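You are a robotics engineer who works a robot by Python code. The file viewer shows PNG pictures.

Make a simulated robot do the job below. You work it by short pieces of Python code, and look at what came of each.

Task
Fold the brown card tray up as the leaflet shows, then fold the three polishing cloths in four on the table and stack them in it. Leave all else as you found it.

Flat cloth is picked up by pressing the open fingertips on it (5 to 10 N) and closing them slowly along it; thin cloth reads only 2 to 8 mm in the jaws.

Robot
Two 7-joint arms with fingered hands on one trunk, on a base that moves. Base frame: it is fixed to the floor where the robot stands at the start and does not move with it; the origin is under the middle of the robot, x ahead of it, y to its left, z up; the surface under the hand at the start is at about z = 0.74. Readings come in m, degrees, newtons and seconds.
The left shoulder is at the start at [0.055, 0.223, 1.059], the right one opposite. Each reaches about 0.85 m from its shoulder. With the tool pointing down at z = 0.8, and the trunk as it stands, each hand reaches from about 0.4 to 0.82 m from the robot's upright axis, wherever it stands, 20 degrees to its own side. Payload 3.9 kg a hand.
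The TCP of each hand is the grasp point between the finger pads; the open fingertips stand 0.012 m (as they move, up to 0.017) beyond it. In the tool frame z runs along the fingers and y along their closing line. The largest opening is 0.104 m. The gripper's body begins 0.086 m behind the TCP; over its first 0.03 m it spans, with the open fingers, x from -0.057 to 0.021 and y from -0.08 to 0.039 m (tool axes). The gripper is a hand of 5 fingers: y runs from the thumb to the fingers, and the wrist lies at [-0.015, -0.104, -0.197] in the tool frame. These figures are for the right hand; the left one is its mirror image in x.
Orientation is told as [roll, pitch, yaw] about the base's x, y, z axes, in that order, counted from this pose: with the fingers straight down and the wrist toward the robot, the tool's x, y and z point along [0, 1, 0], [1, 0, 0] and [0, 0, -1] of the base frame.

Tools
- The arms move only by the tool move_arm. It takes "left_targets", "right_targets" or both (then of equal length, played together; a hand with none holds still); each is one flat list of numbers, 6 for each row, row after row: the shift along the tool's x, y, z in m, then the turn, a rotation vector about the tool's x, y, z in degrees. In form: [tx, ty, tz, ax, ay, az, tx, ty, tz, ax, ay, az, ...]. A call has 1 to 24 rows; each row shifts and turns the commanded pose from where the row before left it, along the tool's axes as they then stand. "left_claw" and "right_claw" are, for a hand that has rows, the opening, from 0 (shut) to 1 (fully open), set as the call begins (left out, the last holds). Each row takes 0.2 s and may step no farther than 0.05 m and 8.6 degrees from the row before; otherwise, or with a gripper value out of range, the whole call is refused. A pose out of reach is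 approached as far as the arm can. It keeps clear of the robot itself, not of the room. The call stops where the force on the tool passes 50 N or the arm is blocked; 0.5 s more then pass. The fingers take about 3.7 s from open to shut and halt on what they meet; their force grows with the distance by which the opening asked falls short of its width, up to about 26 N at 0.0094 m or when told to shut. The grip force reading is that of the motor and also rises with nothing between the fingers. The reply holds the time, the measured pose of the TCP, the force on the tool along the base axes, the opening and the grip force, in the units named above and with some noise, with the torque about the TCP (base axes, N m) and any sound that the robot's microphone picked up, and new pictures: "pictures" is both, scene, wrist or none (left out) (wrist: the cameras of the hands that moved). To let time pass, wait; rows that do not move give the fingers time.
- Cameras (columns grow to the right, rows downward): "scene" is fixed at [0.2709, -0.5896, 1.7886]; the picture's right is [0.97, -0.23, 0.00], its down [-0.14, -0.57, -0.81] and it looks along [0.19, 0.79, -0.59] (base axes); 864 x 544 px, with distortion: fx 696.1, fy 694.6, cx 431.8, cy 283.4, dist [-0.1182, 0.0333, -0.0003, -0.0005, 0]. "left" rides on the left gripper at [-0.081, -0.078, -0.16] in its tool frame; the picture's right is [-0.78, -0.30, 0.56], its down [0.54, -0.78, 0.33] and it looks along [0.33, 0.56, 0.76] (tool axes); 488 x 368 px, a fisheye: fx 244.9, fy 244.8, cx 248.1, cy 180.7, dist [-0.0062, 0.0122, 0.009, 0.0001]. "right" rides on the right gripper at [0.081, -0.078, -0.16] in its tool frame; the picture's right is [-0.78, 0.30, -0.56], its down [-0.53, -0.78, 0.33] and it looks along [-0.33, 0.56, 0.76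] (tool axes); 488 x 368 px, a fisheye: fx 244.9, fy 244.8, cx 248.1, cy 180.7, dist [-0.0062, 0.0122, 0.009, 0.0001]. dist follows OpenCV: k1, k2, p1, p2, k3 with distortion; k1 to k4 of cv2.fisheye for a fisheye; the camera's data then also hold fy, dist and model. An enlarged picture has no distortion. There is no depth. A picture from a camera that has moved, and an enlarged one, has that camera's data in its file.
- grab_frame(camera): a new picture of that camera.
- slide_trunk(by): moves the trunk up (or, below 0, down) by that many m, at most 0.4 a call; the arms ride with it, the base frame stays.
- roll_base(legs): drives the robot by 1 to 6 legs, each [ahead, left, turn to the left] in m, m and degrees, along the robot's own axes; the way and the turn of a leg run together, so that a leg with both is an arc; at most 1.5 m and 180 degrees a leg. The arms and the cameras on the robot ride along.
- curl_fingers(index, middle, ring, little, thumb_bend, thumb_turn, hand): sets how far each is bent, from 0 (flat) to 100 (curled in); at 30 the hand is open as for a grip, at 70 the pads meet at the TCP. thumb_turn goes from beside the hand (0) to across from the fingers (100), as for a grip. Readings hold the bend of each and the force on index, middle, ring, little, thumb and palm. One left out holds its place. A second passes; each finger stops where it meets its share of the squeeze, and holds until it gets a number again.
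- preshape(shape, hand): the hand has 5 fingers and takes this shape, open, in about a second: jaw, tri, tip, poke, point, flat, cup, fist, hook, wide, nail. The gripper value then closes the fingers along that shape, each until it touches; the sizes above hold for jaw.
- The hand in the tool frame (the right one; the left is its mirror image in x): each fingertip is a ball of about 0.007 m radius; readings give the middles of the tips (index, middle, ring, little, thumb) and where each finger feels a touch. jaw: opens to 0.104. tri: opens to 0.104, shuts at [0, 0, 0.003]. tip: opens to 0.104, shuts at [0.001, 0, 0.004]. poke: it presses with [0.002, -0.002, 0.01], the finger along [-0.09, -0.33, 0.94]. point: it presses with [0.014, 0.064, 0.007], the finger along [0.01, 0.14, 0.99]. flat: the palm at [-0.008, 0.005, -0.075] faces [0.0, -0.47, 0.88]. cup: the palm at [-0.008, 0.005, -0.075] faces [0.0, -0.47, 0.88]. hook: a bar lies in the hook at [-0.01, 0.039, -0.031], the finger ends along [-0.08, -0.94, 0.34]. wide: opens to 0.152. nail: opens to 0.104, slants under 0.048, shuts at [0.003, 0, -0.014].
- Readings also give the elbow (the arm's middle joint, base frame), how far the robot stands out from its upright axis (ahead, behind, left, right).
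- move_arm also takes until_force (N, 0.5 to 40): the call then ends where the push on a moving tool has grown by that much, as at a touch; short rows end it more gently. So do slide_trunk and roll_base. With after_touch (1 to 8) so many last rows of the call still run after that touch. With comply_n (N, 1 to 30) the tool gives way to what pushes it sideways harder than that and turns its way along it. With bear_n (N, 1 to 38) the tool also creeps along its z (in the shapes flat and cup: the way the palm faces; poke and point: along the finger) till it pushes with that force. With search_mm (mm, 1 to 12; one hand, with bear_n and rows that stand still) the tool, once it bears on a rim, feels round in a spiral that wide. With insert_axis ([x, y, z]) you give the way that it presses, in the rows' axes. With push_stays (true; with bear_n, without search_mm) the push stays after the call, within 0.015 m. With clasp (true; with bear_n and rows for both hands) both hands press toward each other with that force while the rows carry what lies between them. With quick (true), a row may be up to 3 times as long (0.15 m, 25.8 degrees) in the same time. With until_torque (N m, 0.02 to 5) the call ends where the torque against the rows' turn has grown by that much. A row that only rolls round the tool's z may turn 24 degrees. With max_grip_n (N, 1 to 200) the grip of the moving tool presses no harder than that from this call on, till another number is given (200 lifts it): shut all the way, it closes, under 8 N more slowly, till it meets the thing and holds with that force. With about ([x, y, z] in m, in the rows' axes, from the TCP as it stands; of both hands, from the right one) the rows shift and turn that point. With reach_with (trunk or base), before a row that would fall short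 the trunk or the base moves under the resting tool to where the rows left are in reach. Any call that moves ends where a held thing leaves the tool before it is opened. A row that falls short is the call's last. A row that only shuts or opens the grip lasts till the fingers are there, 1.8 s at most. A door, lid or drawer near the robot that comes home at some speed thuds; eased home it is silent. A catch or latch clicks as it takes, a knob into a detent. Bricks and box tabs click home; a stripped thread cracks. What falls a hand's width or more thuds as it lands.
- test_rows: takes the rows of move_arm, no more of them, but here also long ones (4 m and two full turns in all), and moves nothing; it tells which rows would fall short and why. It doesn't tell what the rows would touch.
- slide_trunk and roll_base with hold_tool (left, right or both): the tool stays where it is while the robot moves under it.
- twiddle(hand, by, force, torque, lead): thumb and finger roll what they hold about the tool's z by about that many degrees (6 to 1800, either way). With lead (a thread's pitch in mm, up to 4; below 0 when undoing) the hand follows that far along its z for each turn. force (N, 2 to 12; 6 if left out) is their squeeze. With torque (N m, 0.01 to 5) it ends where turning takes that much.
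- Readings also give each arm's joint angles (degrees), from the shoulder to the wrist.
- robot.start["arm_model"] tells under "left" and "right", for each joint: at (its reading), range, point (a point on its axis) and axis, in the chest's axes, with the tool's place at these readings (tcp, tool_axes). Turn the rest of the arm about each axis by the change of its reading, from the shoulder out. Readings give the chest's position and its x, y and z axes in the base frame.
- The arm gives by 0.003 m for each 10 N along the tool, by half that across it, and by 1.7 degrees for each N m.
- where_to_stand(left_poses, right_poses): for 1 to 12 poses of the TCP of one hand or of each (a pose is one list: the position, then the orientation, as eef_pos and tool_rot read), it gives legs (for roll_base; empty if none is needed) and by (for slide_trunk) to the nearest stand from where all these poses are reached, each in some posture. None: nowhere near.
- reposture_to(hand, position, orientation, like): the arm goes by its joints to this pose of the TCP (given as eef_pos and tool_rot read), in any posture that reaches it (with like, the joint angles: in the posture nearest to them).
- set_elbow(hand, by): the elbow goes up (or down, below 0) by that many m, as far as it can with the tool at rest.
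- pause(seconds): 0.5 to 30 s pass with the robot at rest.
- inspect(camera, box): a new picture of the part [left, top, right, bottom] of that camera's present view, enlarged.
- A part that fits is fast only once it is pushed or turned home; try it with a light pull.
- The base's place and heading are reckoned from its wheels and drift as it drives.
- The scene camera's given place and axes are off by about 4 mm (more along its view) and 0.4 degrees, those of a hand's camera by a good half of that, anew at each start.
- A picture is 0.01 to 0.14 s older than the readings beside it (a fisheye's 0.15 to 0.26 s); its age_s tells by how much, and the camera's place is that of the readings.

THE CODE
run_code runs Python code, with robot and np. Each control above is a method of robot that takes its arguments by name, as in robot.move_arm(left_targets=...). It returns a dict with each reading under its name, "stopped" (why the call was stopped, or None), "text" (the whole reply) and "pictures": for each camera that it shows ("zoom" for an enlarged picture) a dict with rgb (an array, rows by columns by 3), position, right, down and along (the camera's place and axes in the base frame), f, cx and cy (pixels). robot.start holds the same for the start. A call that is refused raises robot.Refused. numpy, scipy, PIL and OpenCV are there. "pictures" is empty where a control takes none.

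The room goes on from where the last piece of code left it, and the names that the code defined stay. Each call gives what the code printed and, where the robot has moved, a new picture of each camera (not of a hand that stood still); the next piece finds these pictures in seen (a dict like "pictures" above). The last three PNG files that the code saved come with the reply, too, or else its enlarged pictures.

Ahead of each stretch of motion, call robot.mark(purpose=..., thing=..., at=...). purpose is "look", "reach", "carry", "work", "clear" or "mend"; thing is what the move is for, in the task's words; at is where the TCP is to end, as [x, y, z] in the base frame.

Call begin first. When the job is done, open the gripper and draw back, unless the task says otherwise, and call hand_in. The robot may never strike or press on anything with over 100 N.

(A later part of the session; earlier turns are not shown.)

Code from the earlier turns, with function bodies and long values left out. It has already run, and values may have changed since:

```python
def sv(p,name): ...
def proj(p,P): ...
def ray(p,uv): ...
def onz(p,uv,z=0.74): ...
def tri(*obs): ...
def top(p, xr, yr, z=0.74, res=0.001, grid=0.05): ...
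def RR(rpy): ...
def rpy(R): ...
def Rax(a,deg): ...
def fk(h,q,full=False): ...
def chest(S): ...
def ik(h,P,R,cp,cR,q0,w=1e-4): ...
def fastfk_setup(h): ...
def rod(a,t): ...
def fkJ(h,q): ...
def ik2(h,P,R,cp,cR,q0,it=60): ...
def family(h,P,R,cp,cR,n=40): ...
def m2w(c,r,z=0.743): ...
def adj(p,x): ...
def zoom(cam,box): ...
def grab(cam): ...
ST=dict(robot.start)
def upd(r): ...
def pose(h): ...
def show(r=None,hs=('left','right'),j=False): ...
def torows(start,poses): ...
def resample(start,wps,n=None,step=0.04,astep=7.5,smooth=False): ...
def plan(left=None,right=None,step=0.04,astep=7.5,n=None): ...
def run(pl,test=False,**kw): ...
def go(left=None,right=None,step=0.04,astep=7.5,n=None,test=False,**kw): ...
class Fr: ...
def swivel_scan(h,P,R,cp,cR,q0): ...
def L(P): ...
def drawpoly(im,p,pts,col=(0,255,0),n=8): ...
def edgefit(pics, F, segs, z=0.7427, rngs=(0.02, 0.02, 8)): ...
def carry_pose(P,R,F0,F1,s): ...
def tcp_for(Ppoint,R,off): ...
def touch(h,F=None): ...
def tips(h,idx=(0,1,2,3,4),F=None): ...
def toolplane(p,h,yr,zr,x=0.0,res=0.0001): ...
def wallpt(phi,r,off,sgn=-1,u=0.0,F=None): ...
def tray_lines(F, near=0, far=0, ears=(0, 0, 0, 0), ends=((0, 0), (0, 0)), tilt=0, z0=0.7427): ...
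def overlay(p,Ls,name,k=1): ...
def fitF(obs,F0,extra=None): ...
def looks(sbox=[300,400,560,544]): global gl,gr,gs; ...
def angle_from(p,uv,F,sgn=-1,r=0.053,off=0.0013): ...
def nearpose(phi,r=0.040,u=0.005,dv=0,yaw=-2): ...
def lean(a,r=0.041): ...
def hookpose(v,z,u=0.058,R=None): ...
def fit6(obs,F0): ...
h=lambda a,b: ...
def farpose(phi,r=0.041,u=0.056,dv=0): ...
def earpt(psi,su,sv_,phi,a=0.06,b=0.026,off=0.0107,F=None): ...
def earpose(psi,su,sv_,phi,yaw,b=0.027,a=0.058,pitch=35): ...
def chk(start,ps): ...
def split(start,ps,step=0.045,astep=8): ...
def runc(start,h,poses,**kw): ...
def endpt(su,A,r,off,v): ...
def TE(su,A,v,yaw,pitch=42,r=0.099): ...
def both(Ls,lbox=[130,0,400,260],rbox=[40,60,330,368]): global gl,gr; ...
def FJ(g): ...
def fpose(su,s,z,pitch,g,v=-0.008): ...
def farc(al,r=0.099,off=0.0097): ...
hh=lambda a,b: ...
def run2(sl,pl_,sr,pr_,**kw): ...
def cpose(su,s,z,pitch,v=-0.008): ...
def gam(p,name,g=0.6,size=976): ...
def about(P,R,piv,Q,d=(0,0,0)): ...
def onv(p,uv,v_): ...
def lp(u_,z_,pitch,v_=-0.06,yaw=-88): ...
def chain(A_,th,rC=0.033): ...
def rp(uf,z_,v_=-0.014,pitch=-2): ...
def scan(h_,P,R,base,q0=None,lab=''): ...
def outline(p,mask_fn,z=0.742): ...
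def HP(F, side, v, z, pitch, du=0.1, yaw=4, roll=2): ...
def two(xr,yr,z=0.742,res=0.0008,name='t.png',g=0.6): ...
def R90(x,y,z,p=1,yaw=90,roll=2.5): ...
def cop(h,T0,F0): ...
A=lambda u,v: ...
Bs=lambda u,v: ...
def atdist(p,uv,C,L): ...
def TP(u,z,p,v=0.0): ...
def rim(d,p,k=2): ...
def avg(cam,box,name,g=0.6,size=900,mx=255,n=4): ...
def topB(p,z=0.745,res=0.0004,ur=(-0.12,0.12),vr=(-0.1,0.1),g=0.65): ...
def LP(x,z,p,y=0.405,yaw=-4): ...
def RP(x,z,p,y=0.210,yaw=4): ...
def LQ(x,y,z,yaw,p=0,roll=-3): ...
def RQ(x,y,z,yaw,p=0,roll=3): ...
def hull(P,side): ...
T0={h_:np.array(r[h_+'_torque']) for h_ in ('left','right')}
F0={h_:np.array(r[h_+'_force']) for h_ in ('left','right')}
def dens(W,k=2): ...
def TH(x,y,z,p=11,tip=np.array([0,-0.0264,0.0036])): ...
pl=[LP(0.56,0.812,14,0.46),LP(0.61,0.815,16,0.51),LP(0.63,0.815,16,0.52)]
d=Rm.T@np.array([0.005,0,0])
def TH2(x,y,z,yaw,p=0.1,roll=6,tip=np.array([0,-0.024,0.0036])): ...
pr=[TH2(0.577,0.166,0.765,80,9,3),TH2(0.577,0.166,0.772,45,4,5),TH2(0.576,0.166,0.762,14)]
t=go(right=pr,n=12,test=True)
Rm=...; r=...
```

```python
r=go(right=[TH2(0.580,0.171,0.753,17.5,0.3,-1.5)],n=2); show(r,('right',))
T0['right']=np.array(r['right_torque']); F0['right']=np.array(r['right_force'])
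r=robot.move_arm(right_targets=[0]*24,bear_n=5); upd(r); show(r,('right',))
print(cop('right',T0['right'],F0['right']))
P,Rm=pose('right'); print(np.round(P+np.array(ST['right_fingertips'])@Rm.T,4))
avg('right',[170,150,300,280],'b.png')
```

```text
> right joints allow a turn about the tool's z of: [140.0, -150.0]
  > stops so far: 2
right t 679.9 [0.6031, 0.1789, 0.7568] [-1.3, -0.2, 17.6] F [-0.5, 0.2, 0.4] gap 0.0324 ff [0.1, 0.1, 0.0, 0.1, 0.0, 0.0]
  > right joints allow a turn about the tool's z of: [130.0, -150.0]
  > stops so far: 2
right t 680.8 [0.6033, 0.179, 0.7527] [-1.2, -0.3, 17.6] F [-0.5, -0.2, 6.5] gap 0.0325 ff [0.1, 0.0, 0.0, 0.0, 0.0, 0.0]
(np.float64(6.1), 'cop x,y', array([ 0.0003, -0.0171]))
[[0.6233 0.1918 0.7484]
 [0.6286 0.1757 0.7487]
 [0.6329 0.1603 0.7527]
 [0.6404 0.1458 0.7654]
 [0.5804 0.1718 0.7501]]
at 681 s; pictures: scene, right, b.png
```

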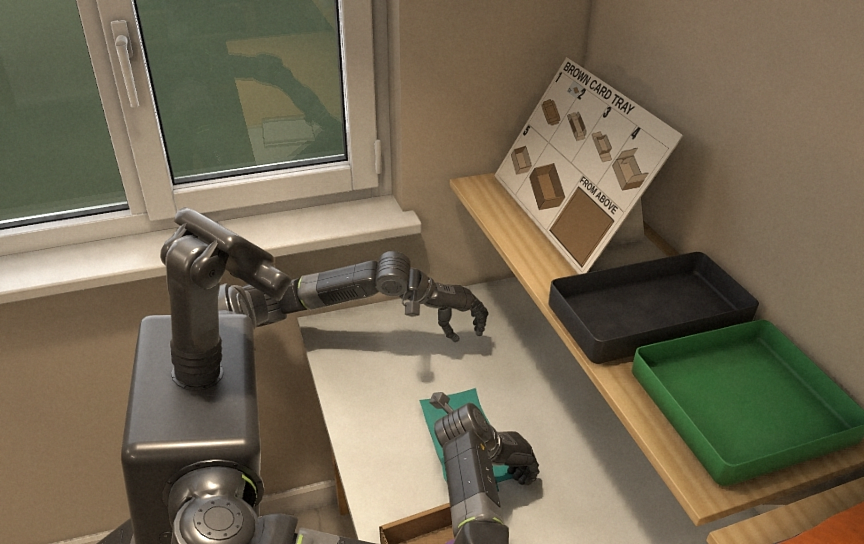

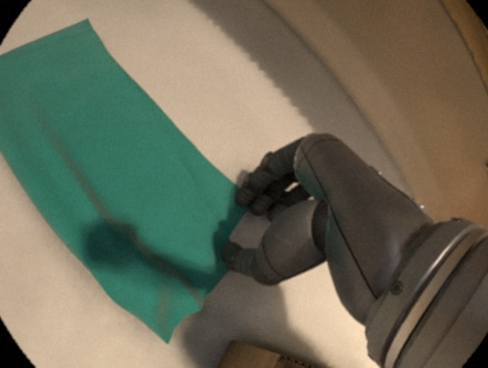

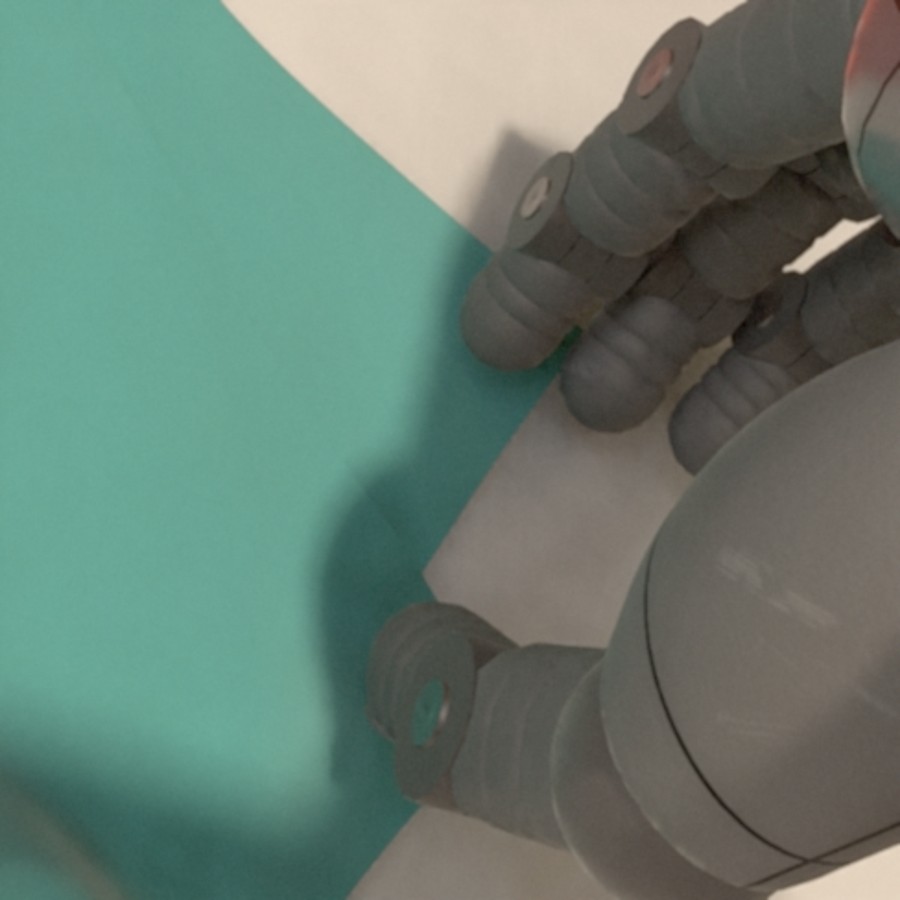

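```python
r=robot.move_arm(right_targets=[0,0,0,0.3,0,0]+[0]*6,bear_n=5); upd(r); print(cop('right',T0['right'],F0['right']))
r=robot.move_arm(right_targets=[0,0.004,0,0,0,0]*6,bear_n=5,right_claw=0.07); upd(r); show(r,('right',)); print(r['stopped'])
print(cop('right',T0['right'],F0['right']))
P,Rm=pose('right'); print(np.round(P+np.array(ST['right_fingertips'])@Rm.T,4))
avg('right',[90,130,310,350],'b.png'); two((0.47,0.69),(0.12,0.46),res=0.0006,z=0.743)
```

```text
(np.float64(4.7), 'cop x,y', array([ 0.0063, -0.0269]))
  > right joints allow a turn about the tool's z of: [110.0, -120.0]
  > stops so far: 2
right t 683.3 [0.6257, 0.1859, 0.7514] [-1.6, 0.0, 17.6] F [-1.7, -0.1, 4.3] gap 0.0057 ff [0.1, 0.0, 0.0, 0.0, 0.0, 0.0]
None
(np.float64(3.9), 'cop x,y', array([0.0157, 0.0187]))
[[0.6295 0.1934 0.7492]
 [0.637  0.1771 0.7487]
 [0.6385 0.1606 0.7522]
 [0.6458 0.1473 0.7643]
 [0.6222 0.1829 0.7504]]
at 683 s; pictures: scene, right, b.png, t.png
```

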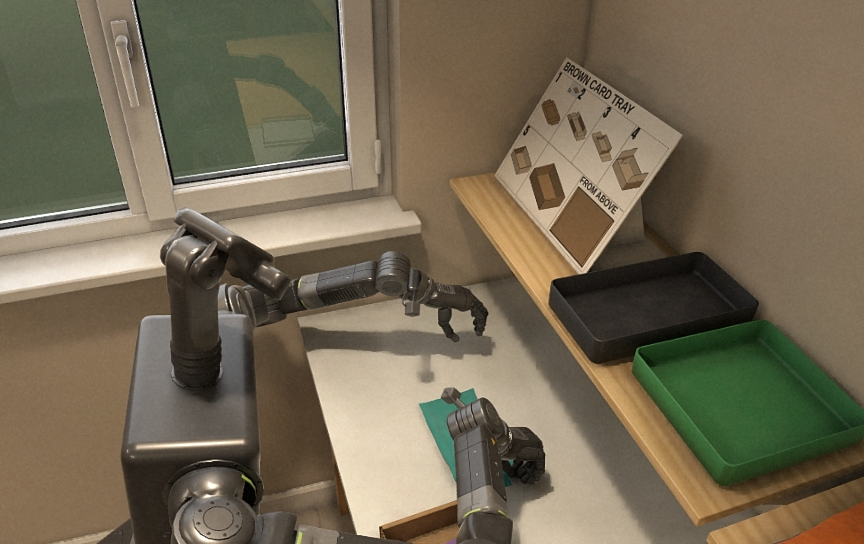

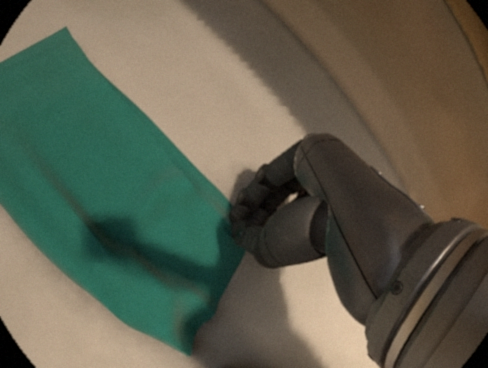

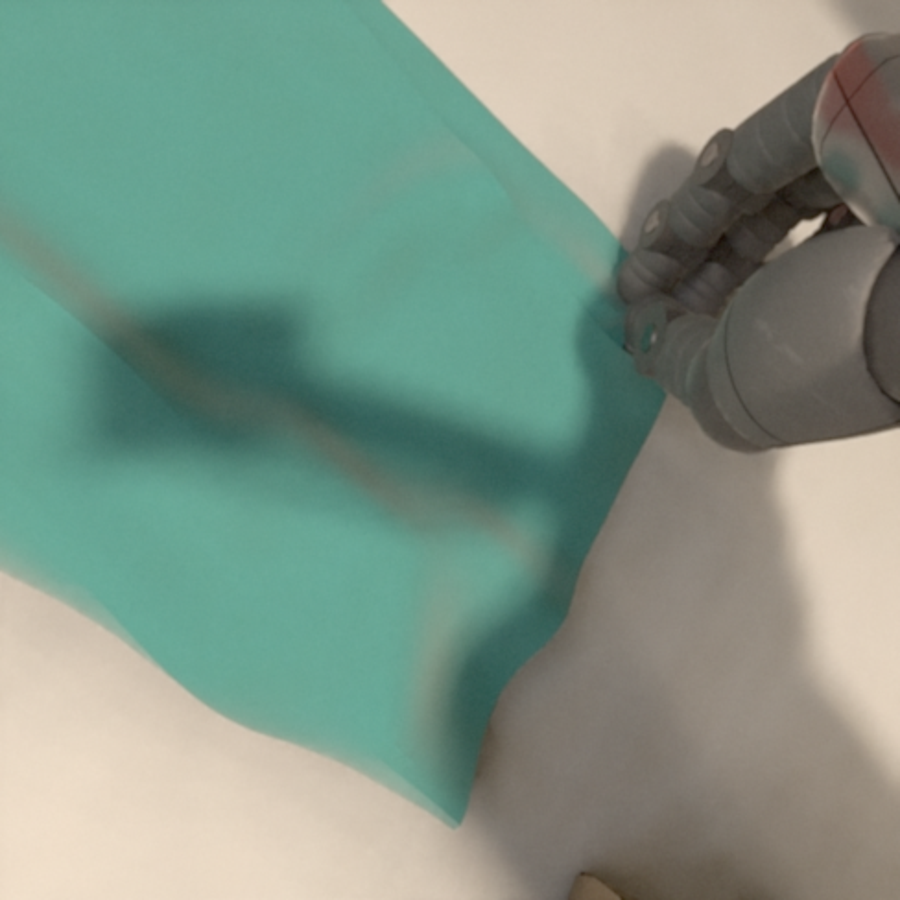

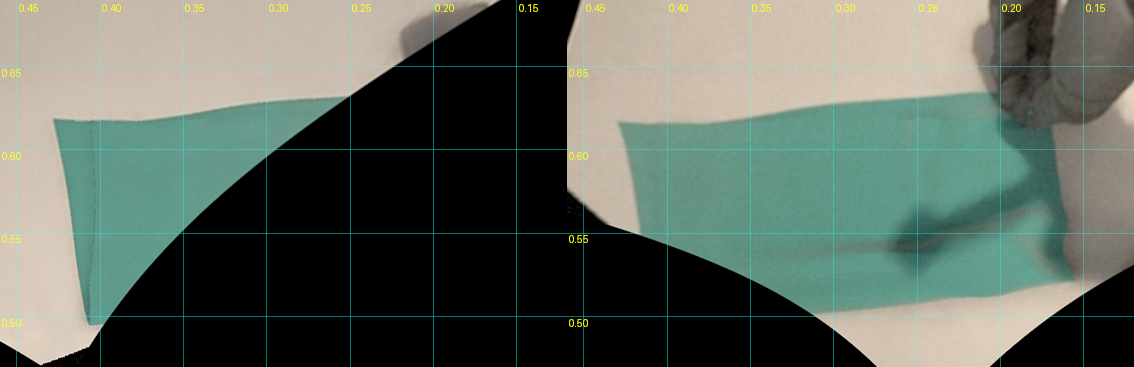

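```python
P,Rm=pose('right')
r=runc((P,Rm),'right',[(P+np.array([0,0,0.008]),Rm),(P+np.array([0,0,0.018]),Rm)]); show(r,('right',))
avg('right',[90,130,310,350],'b.png'); two((0.47,0.69),(0.12,0.46),res=0.0006,z=0.743)
```

```text
STOPPED: stopped in row 2 (right hand): the held thing left the tool; the commanded pose is now the measured one
  > right joints allow a turn about the tool's z of: [110.0, -130.0]
  > stops so far: 2
  > stopped in row 2 (right hand): the held thing left the tool; the commanded pose is now the measured one
right t 684.2 [0.6256, 0.1859, 0.7681] [-1.7, 0.1, 17.6] F [-0.6, 0.1, 0.4] gap 0.0057 ff [0.1, 0.1, 0.1, 0.1, 0.0, 0.0]
at 684 s; pictures: scene, right, b.png, t.png
```

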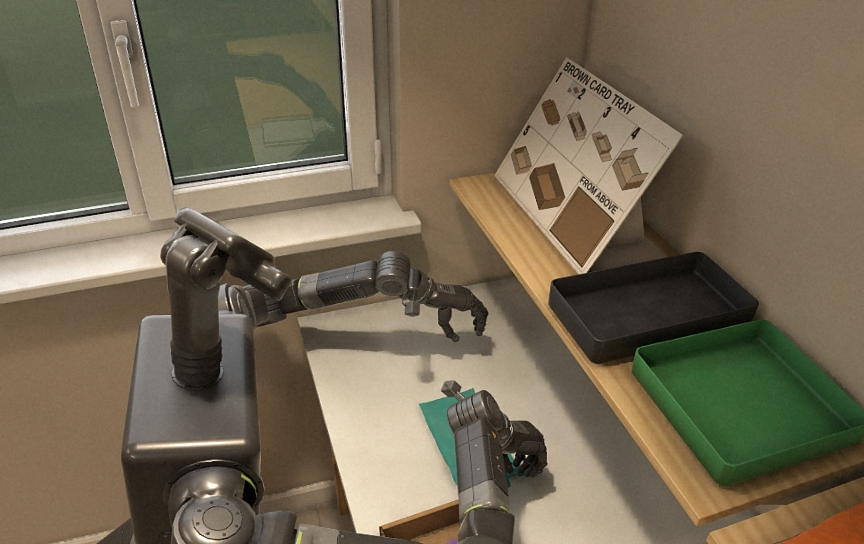

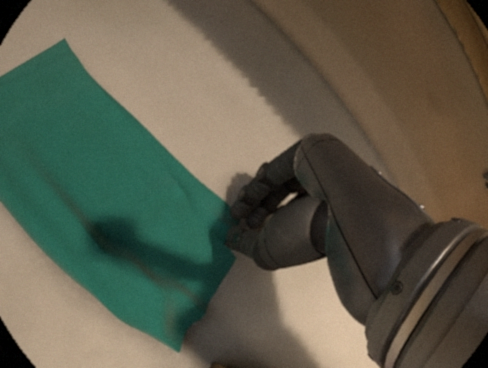

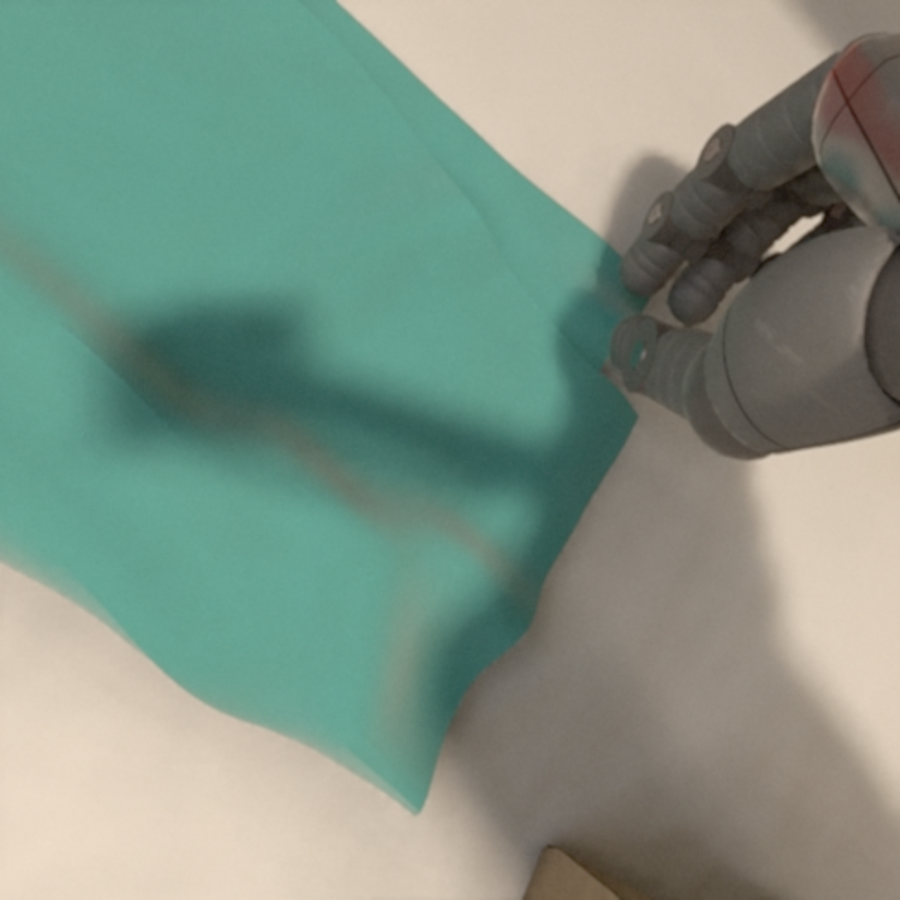

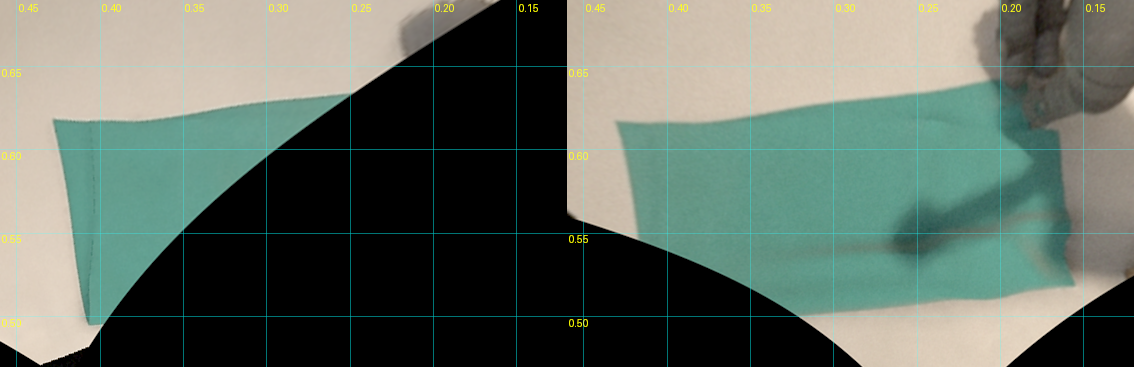

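```python
pr=[RQ(0.61,0.21,0.79,40,0.3,0),RQ(0.58,0.265,0.79,80,0.3,2),R90(0.566,0.288,0.776,0.3,97),R90(0.566,0.288,0.759,0.3,97)]
t=go(right=pr,n=13,test=True)
robot.mark(purpose='reach',thing='teal polishing cloth',at=[0.566,0.288,0.759])
if 'every row' in t['text']:
    r=go(right=pr,n=13,right_claw=0.45); show(r,('right',)); print(r['stopped'])
    T0['right']=np.array(r['right_torque']); F0['right']=np.array(r['right_force'])
    two((0.47,0.69),(0.12,0.46),res=0.0006,z=0.743)
    robot.mark(purpose='work',thing='teal polishing cloth',at=[0.566,0.288,0.753])
    r=robot.move_arm(right_targets=[0]*24,bear_n=7); upd(r); show(r,('right',))
    print(cop('right',T0['right'],F0['right']))
```

```text
13 rows; test: every row is in reach
right fingertips at the last pose, as now bent (base frame): [[0.558, 0.298, 0.756], [0.575, 0.3, 0.755], [0.592, 0.302, 0.758], [0.606, 0.305, 0.77], [0.567, 0.276, 0.756]]
  > right joints allow a turn about the tool's z of: [150.0, -50.0]
  > stops so far: 2
right t 687.3 [0.5657, 0.288, 0.7589] [2.5, -0.2, 97.0] F [-0.3, 0.0, 0.5] gap 0.0459 ff [0.0, 0.0, 0.0, 0.1, 0.0, 0.0]
None
  > right joints allow a turn about the tool's z of: [150.0, -50.0]
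  > stops so far: 2
right t 688.3 [0.5659, 0.2883, 0.753] [2.3, -0.3, 96.9] F [-0.6, -0.4, 7.3] gap 0.0462 ff [0.1, 0.1, 0.1, 0.0, 0.1, 0.0]
(np.float64(6.8), 'cop x,y', array([-0.0068, -0.017 ]))
at 688 s; pictures: scene, right, t.png
```

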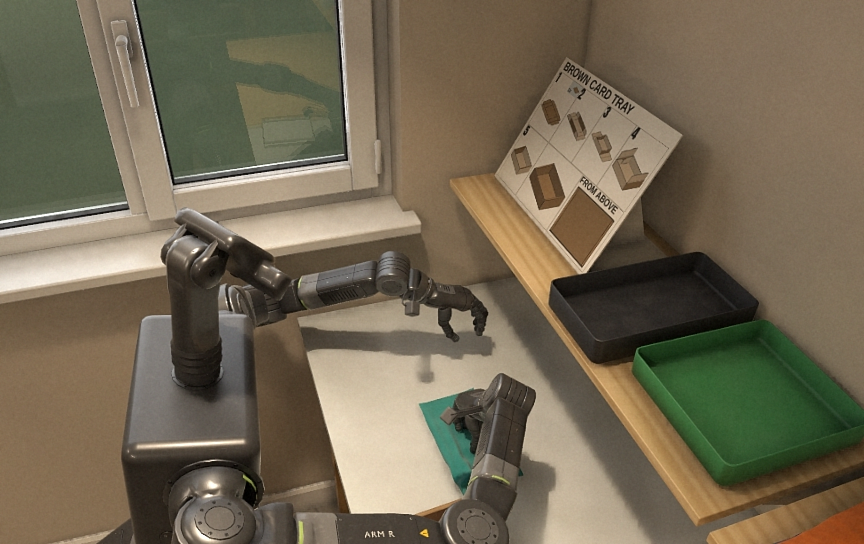

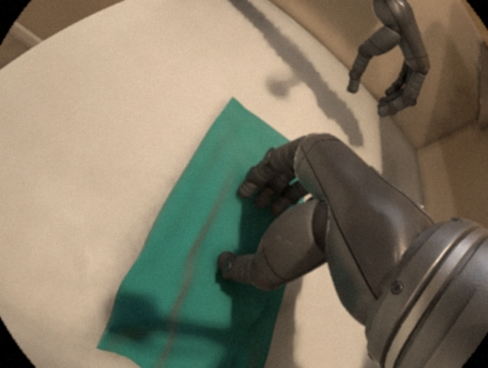

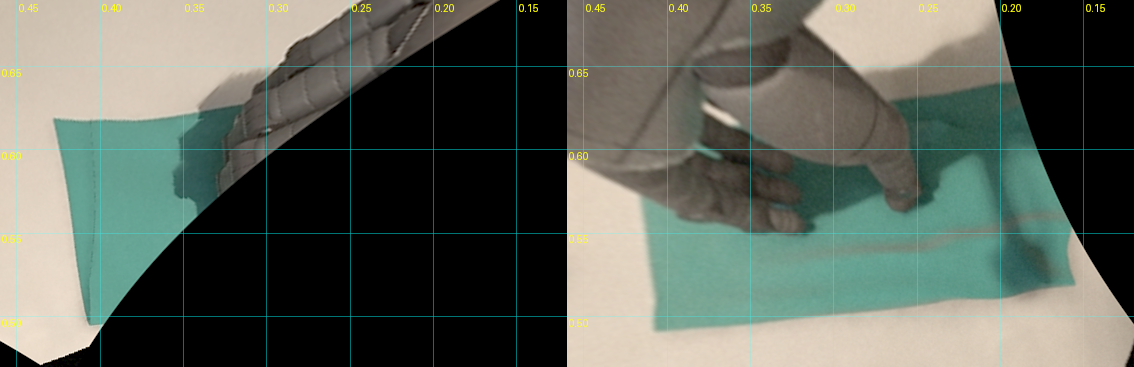

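```python
r=robot.move_arm(right_targets=[0,0,0,0.25,0,0]+[0]*6,bear_n=7); upd(r)
print(cop('right',T0['right'],F0['right']))
r=robot.move_arm(right_targets=[0]*60,bear_n=7,right_claw=0); upd(r); show(r,('right',)); print(r['stopped'])
print(np.round(ST['right_fingertips'],4).tolist())
two((0.47,0.69),(0.12,0.46),res=0.0006,z=0.743)
avg('scene',[410,370,550,510],'c.png'); avg('right',[160,160,320,320],'b.png')
```

```text
(np.float64(6.3), 'cop x,y', array([-0.0128,  0.0003]))
  > right joints allow a turn about the tool's z of: [150.0, -50.0]
  > stops so far: 2
right t 693.6 [0.5659, 0.2887, 0.7535] [2.3, -0.4, 96.9] F [0.2, 0.4, 7.6] gap 0.0 ff [0.1, 0.0, 0.0, 0.0, 0.1, 0.0]
None
[[0.0075, 0.0026, 0.0037], [-0.0097, 0.004, 0.0041], [-0.0285, -0.0004, 0.0001], [-0.0429, 0.0015, -0.0121], [0.0002, -0.0105, 0.005]]
at 694 s; pictures: scene, right, t.png, c.png, b.png
```

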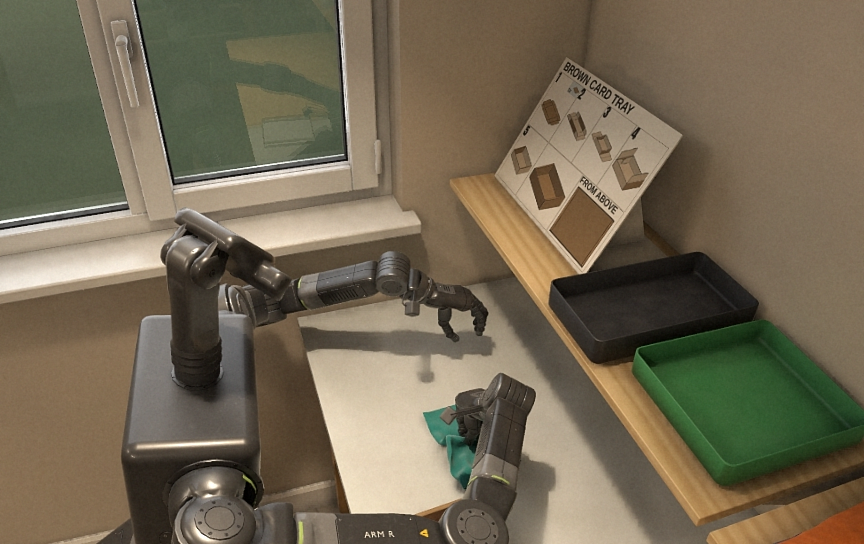

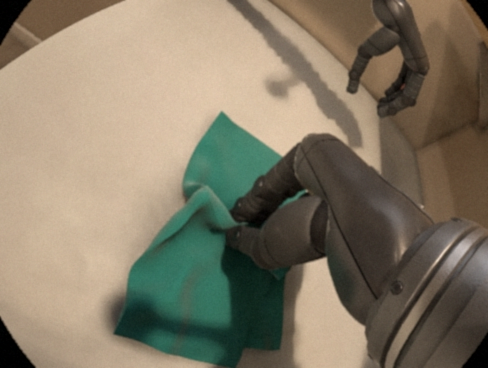

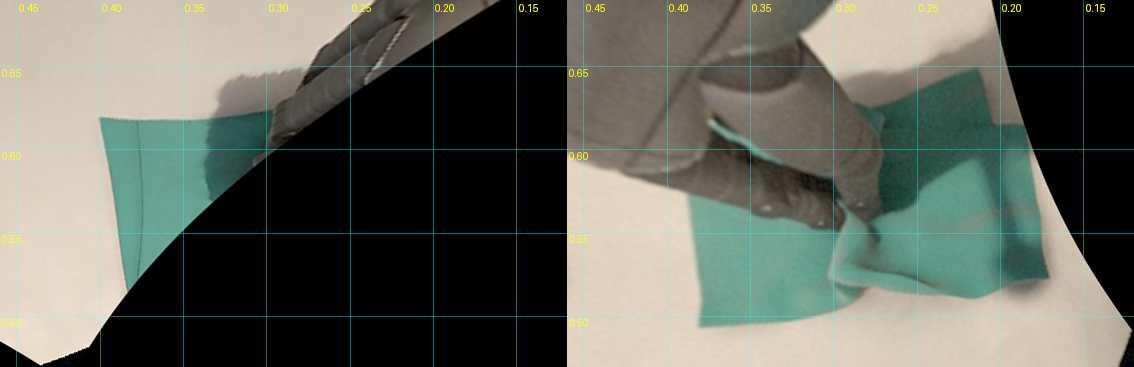

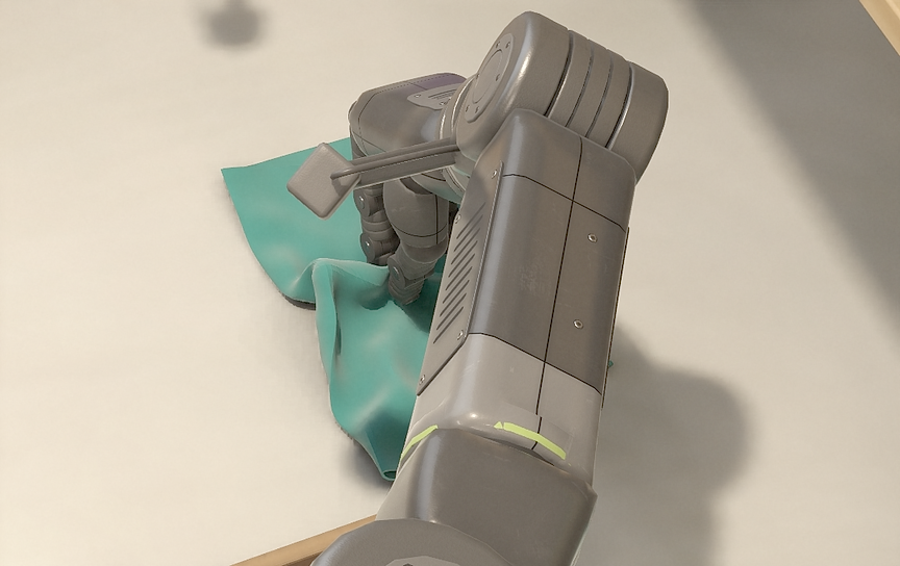

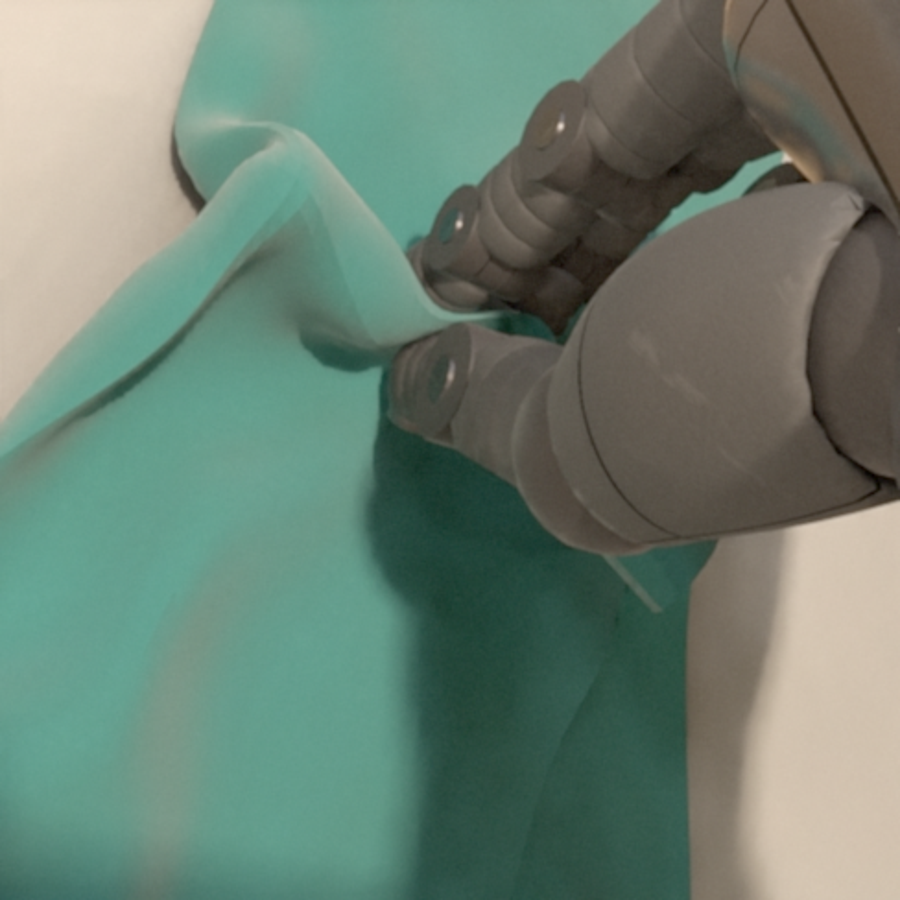

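```python
pr=[R90(0.566,0.290,0.80,0,97),R90(0.566,0.305,0.85,0,95),R90(0.567,0.345,0.882,1,92),R90(0.568,0.392,0.889,2,90)]
robot.mark(purpose='work',thing='teal polishing cloth',at=[0.568,0.392,0.886])
r=go(right=pr,n=11); show(r,('right',)); print(r['stopped'])
avg('scene',[400,300,560,460],'c.png'); avg('left',[288,60,488,320],'a.png'); avg('right',[120,140,330,368],'b.png')
```

```text
> right joints allow a turn about the tool's z of: [80.0, -20.0]
  > stops so far: 2
right t 696.8 [0.5679, 0.3923, 0.8851] [2.6, -1.8, 90.1] F [-0.3, -0.2, 0.4] gap 0.0 ff [0.0, 0.1, 0.0, 0.0, 0.1, 0.0]
None
at 698 s; pictures: scene, right, c.png, a.png, b.png
```

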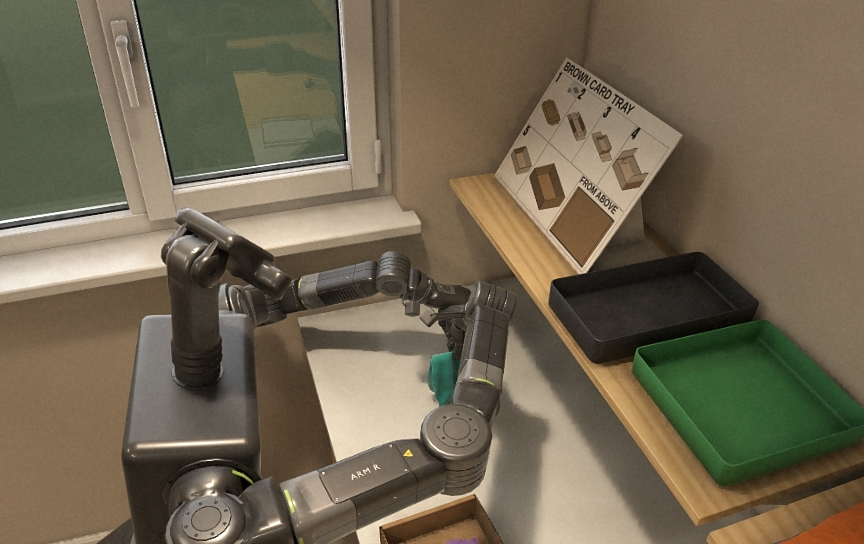

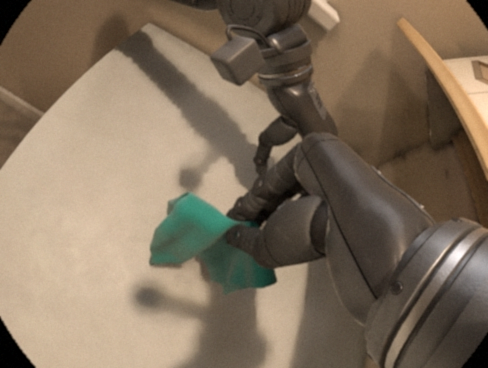

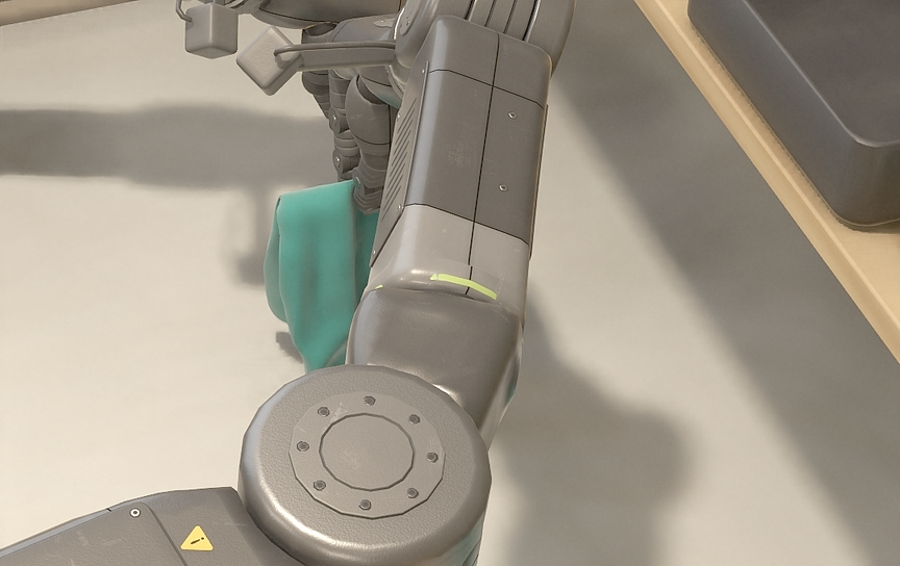

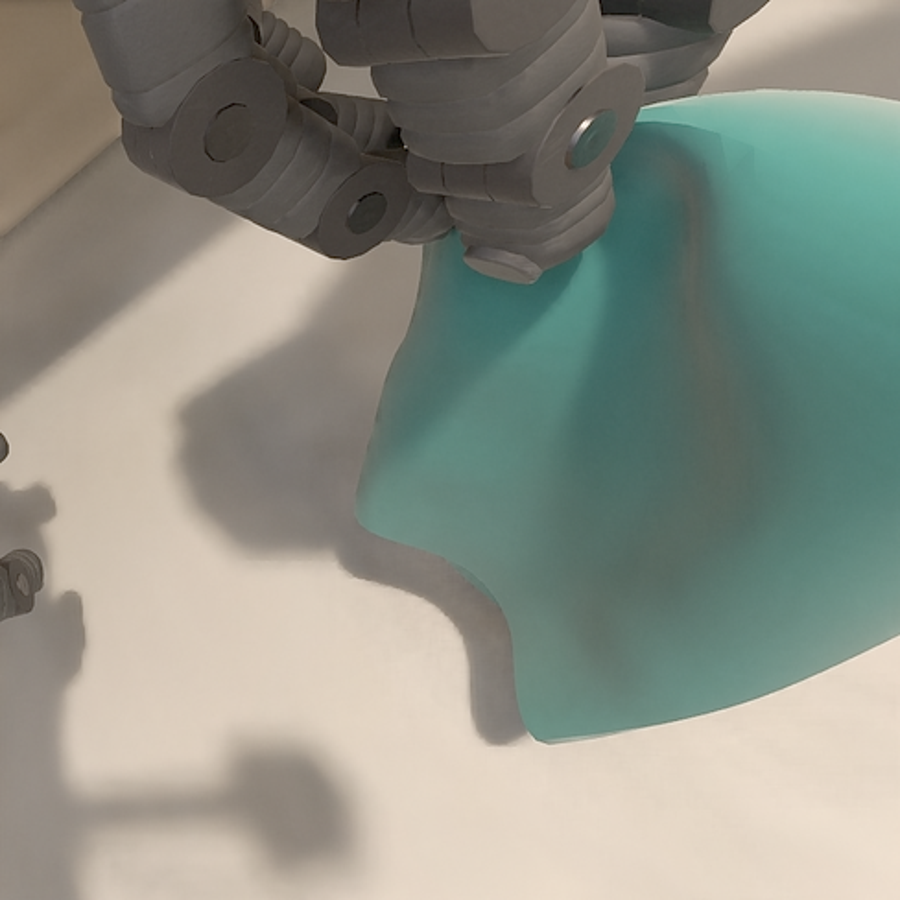

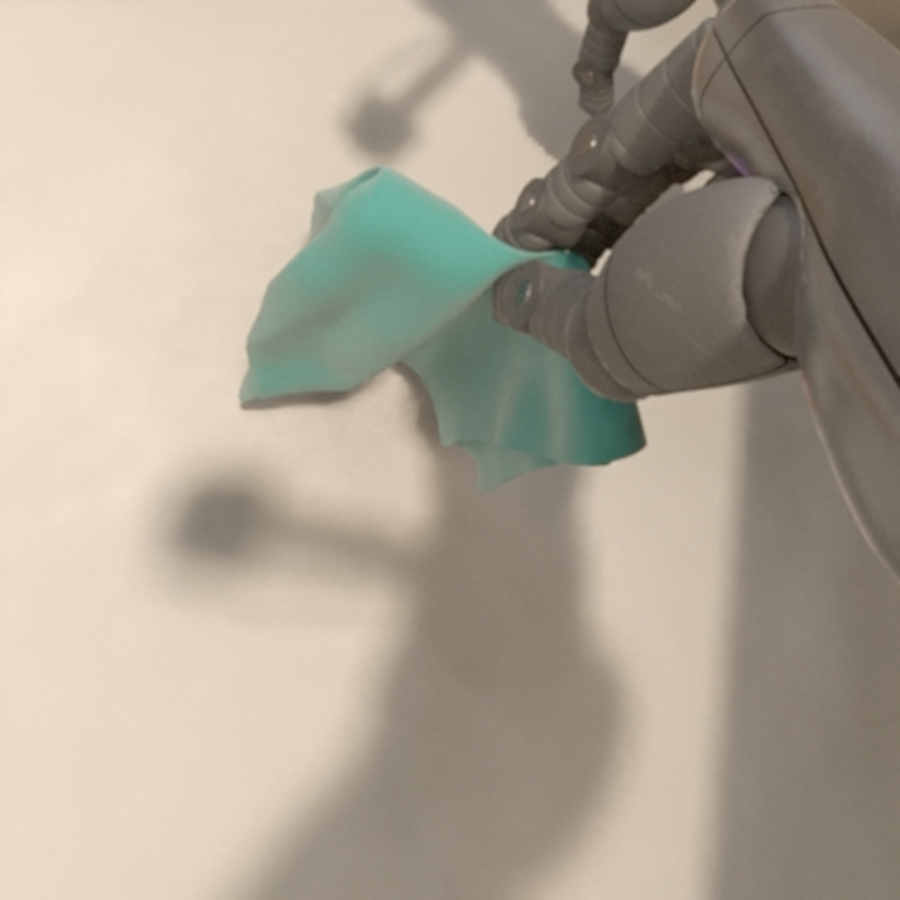

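```python
W2=[(0.372,0.876,5),(0.34,0.865,8),(0.307,0.848,11),(0.274,0.818,15),(0.248,0.785,19),(0.232,0.769,20),(0.222,0.766,20)]
robot.mark(purpose='work',thing='teal polishing cloth',at=[0.568,0.222,0.766])
r=go(right=[R90(0.568,y,z,p) for y,z,p in W2],n=15); show(r,('right',)); print(r['stopped'])
two((0.48,0.68),(0.18,0.42),res=0.0005)
avg('scene',[400,360,560,520],'c.png'); avg('right',[120,100,330,310],'b.png')
```

```text
> right joints allow a turn about the tool's z of: [20.0, -130.0]
  > stops so far: 2
right t 701.6 [0.5666, 0.221, 0.7665] [2.6, -19.8, 89.8] F [-0.3, 0.3, 1.3] gap 0.0 ff [0.0, 0.0, 0.0, 0.0, 0.0, 0.0]
None
at 702 s; pictures: scene, right, t.png, c.png, b.png
```

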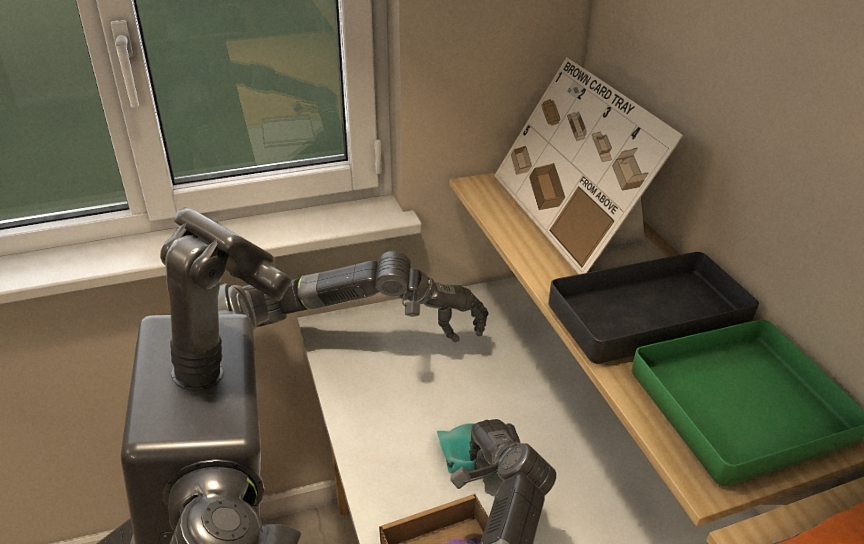

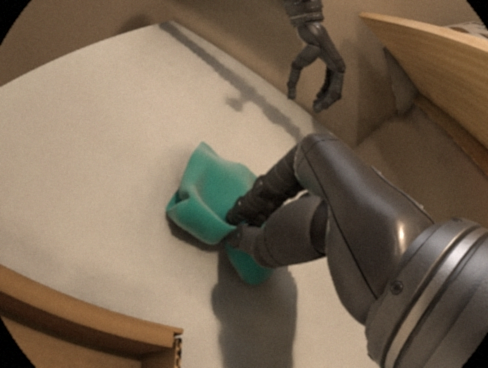

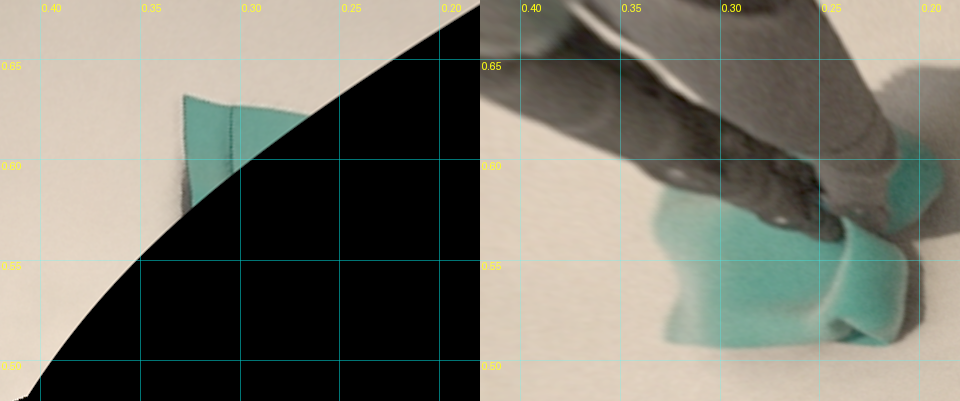

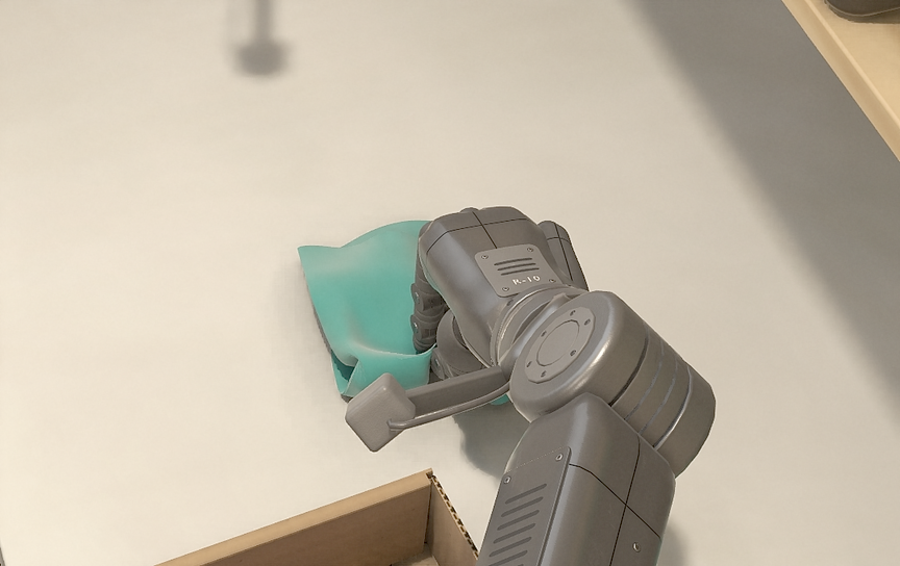

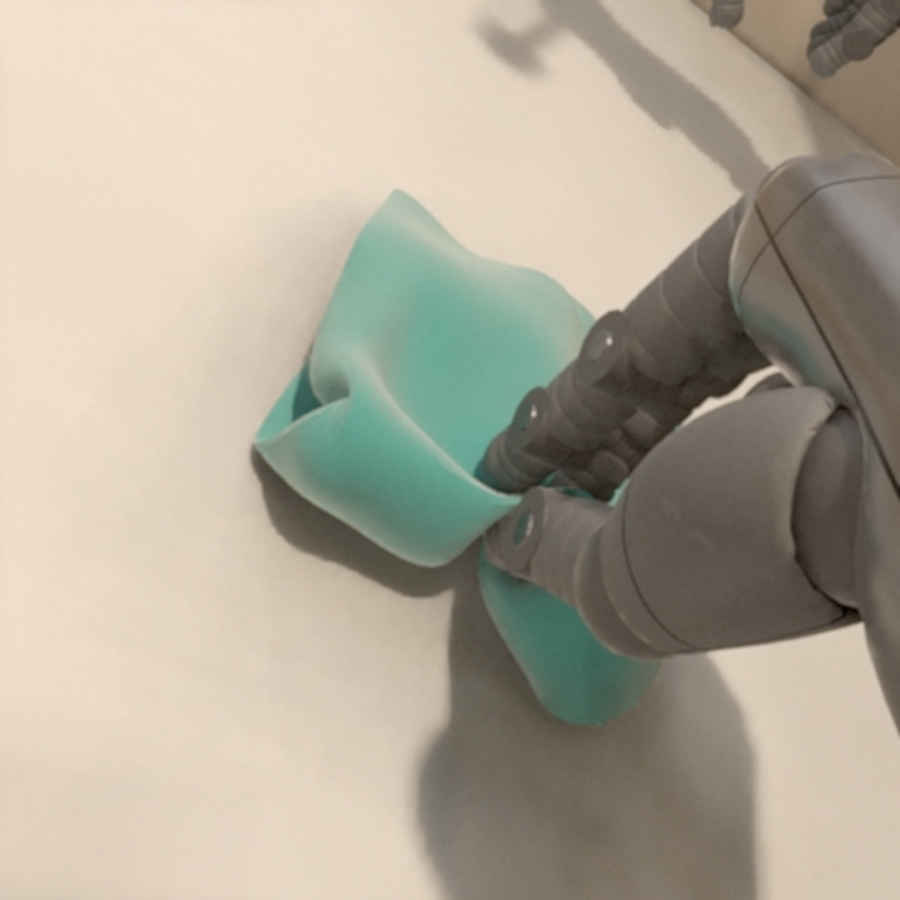

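```python
W=[(0.219,0.766,20),(0.212,0.766,18),(0.204,0.765,15),(0.196,0.765,12),(0.188,0.765,9),(0.181,0.766,7),(0.177,0.772,5),(0.185,0.79,3),(0.204,0.805,1)]
robot.mark(purpose='clear',thing='teal polishing cloth',at=[0.568,0.204,0.805])
r=runc(pose('right'),'right',[R90(0.567,y,z,p) for y,z,p in W],right_claw=0.35); show(r,('right',)); print(r['stopped'])
two((0.48,0.68),(0.14,0.38),res=0.0005)
avg('scene',[400,360,560,520],'c.png'); avg('right',[120,100,330,310],'b.png')
```

```text
> right joints allow a turn about the tool's z of: [200.0, -130.0]
  > stops so far: 2
right t 704.0 [0.5672, 0.2043, 0.8045] [2.4, -0.9, 90.2] F [-0.2, -0.1, 1.0] gap 0.0358 ff [0.1, 0.0, 0.0, 0.0, 0.0, 0.0]
None
at 704 s; pictures: scene, right, t.png, c.png, b.png
```

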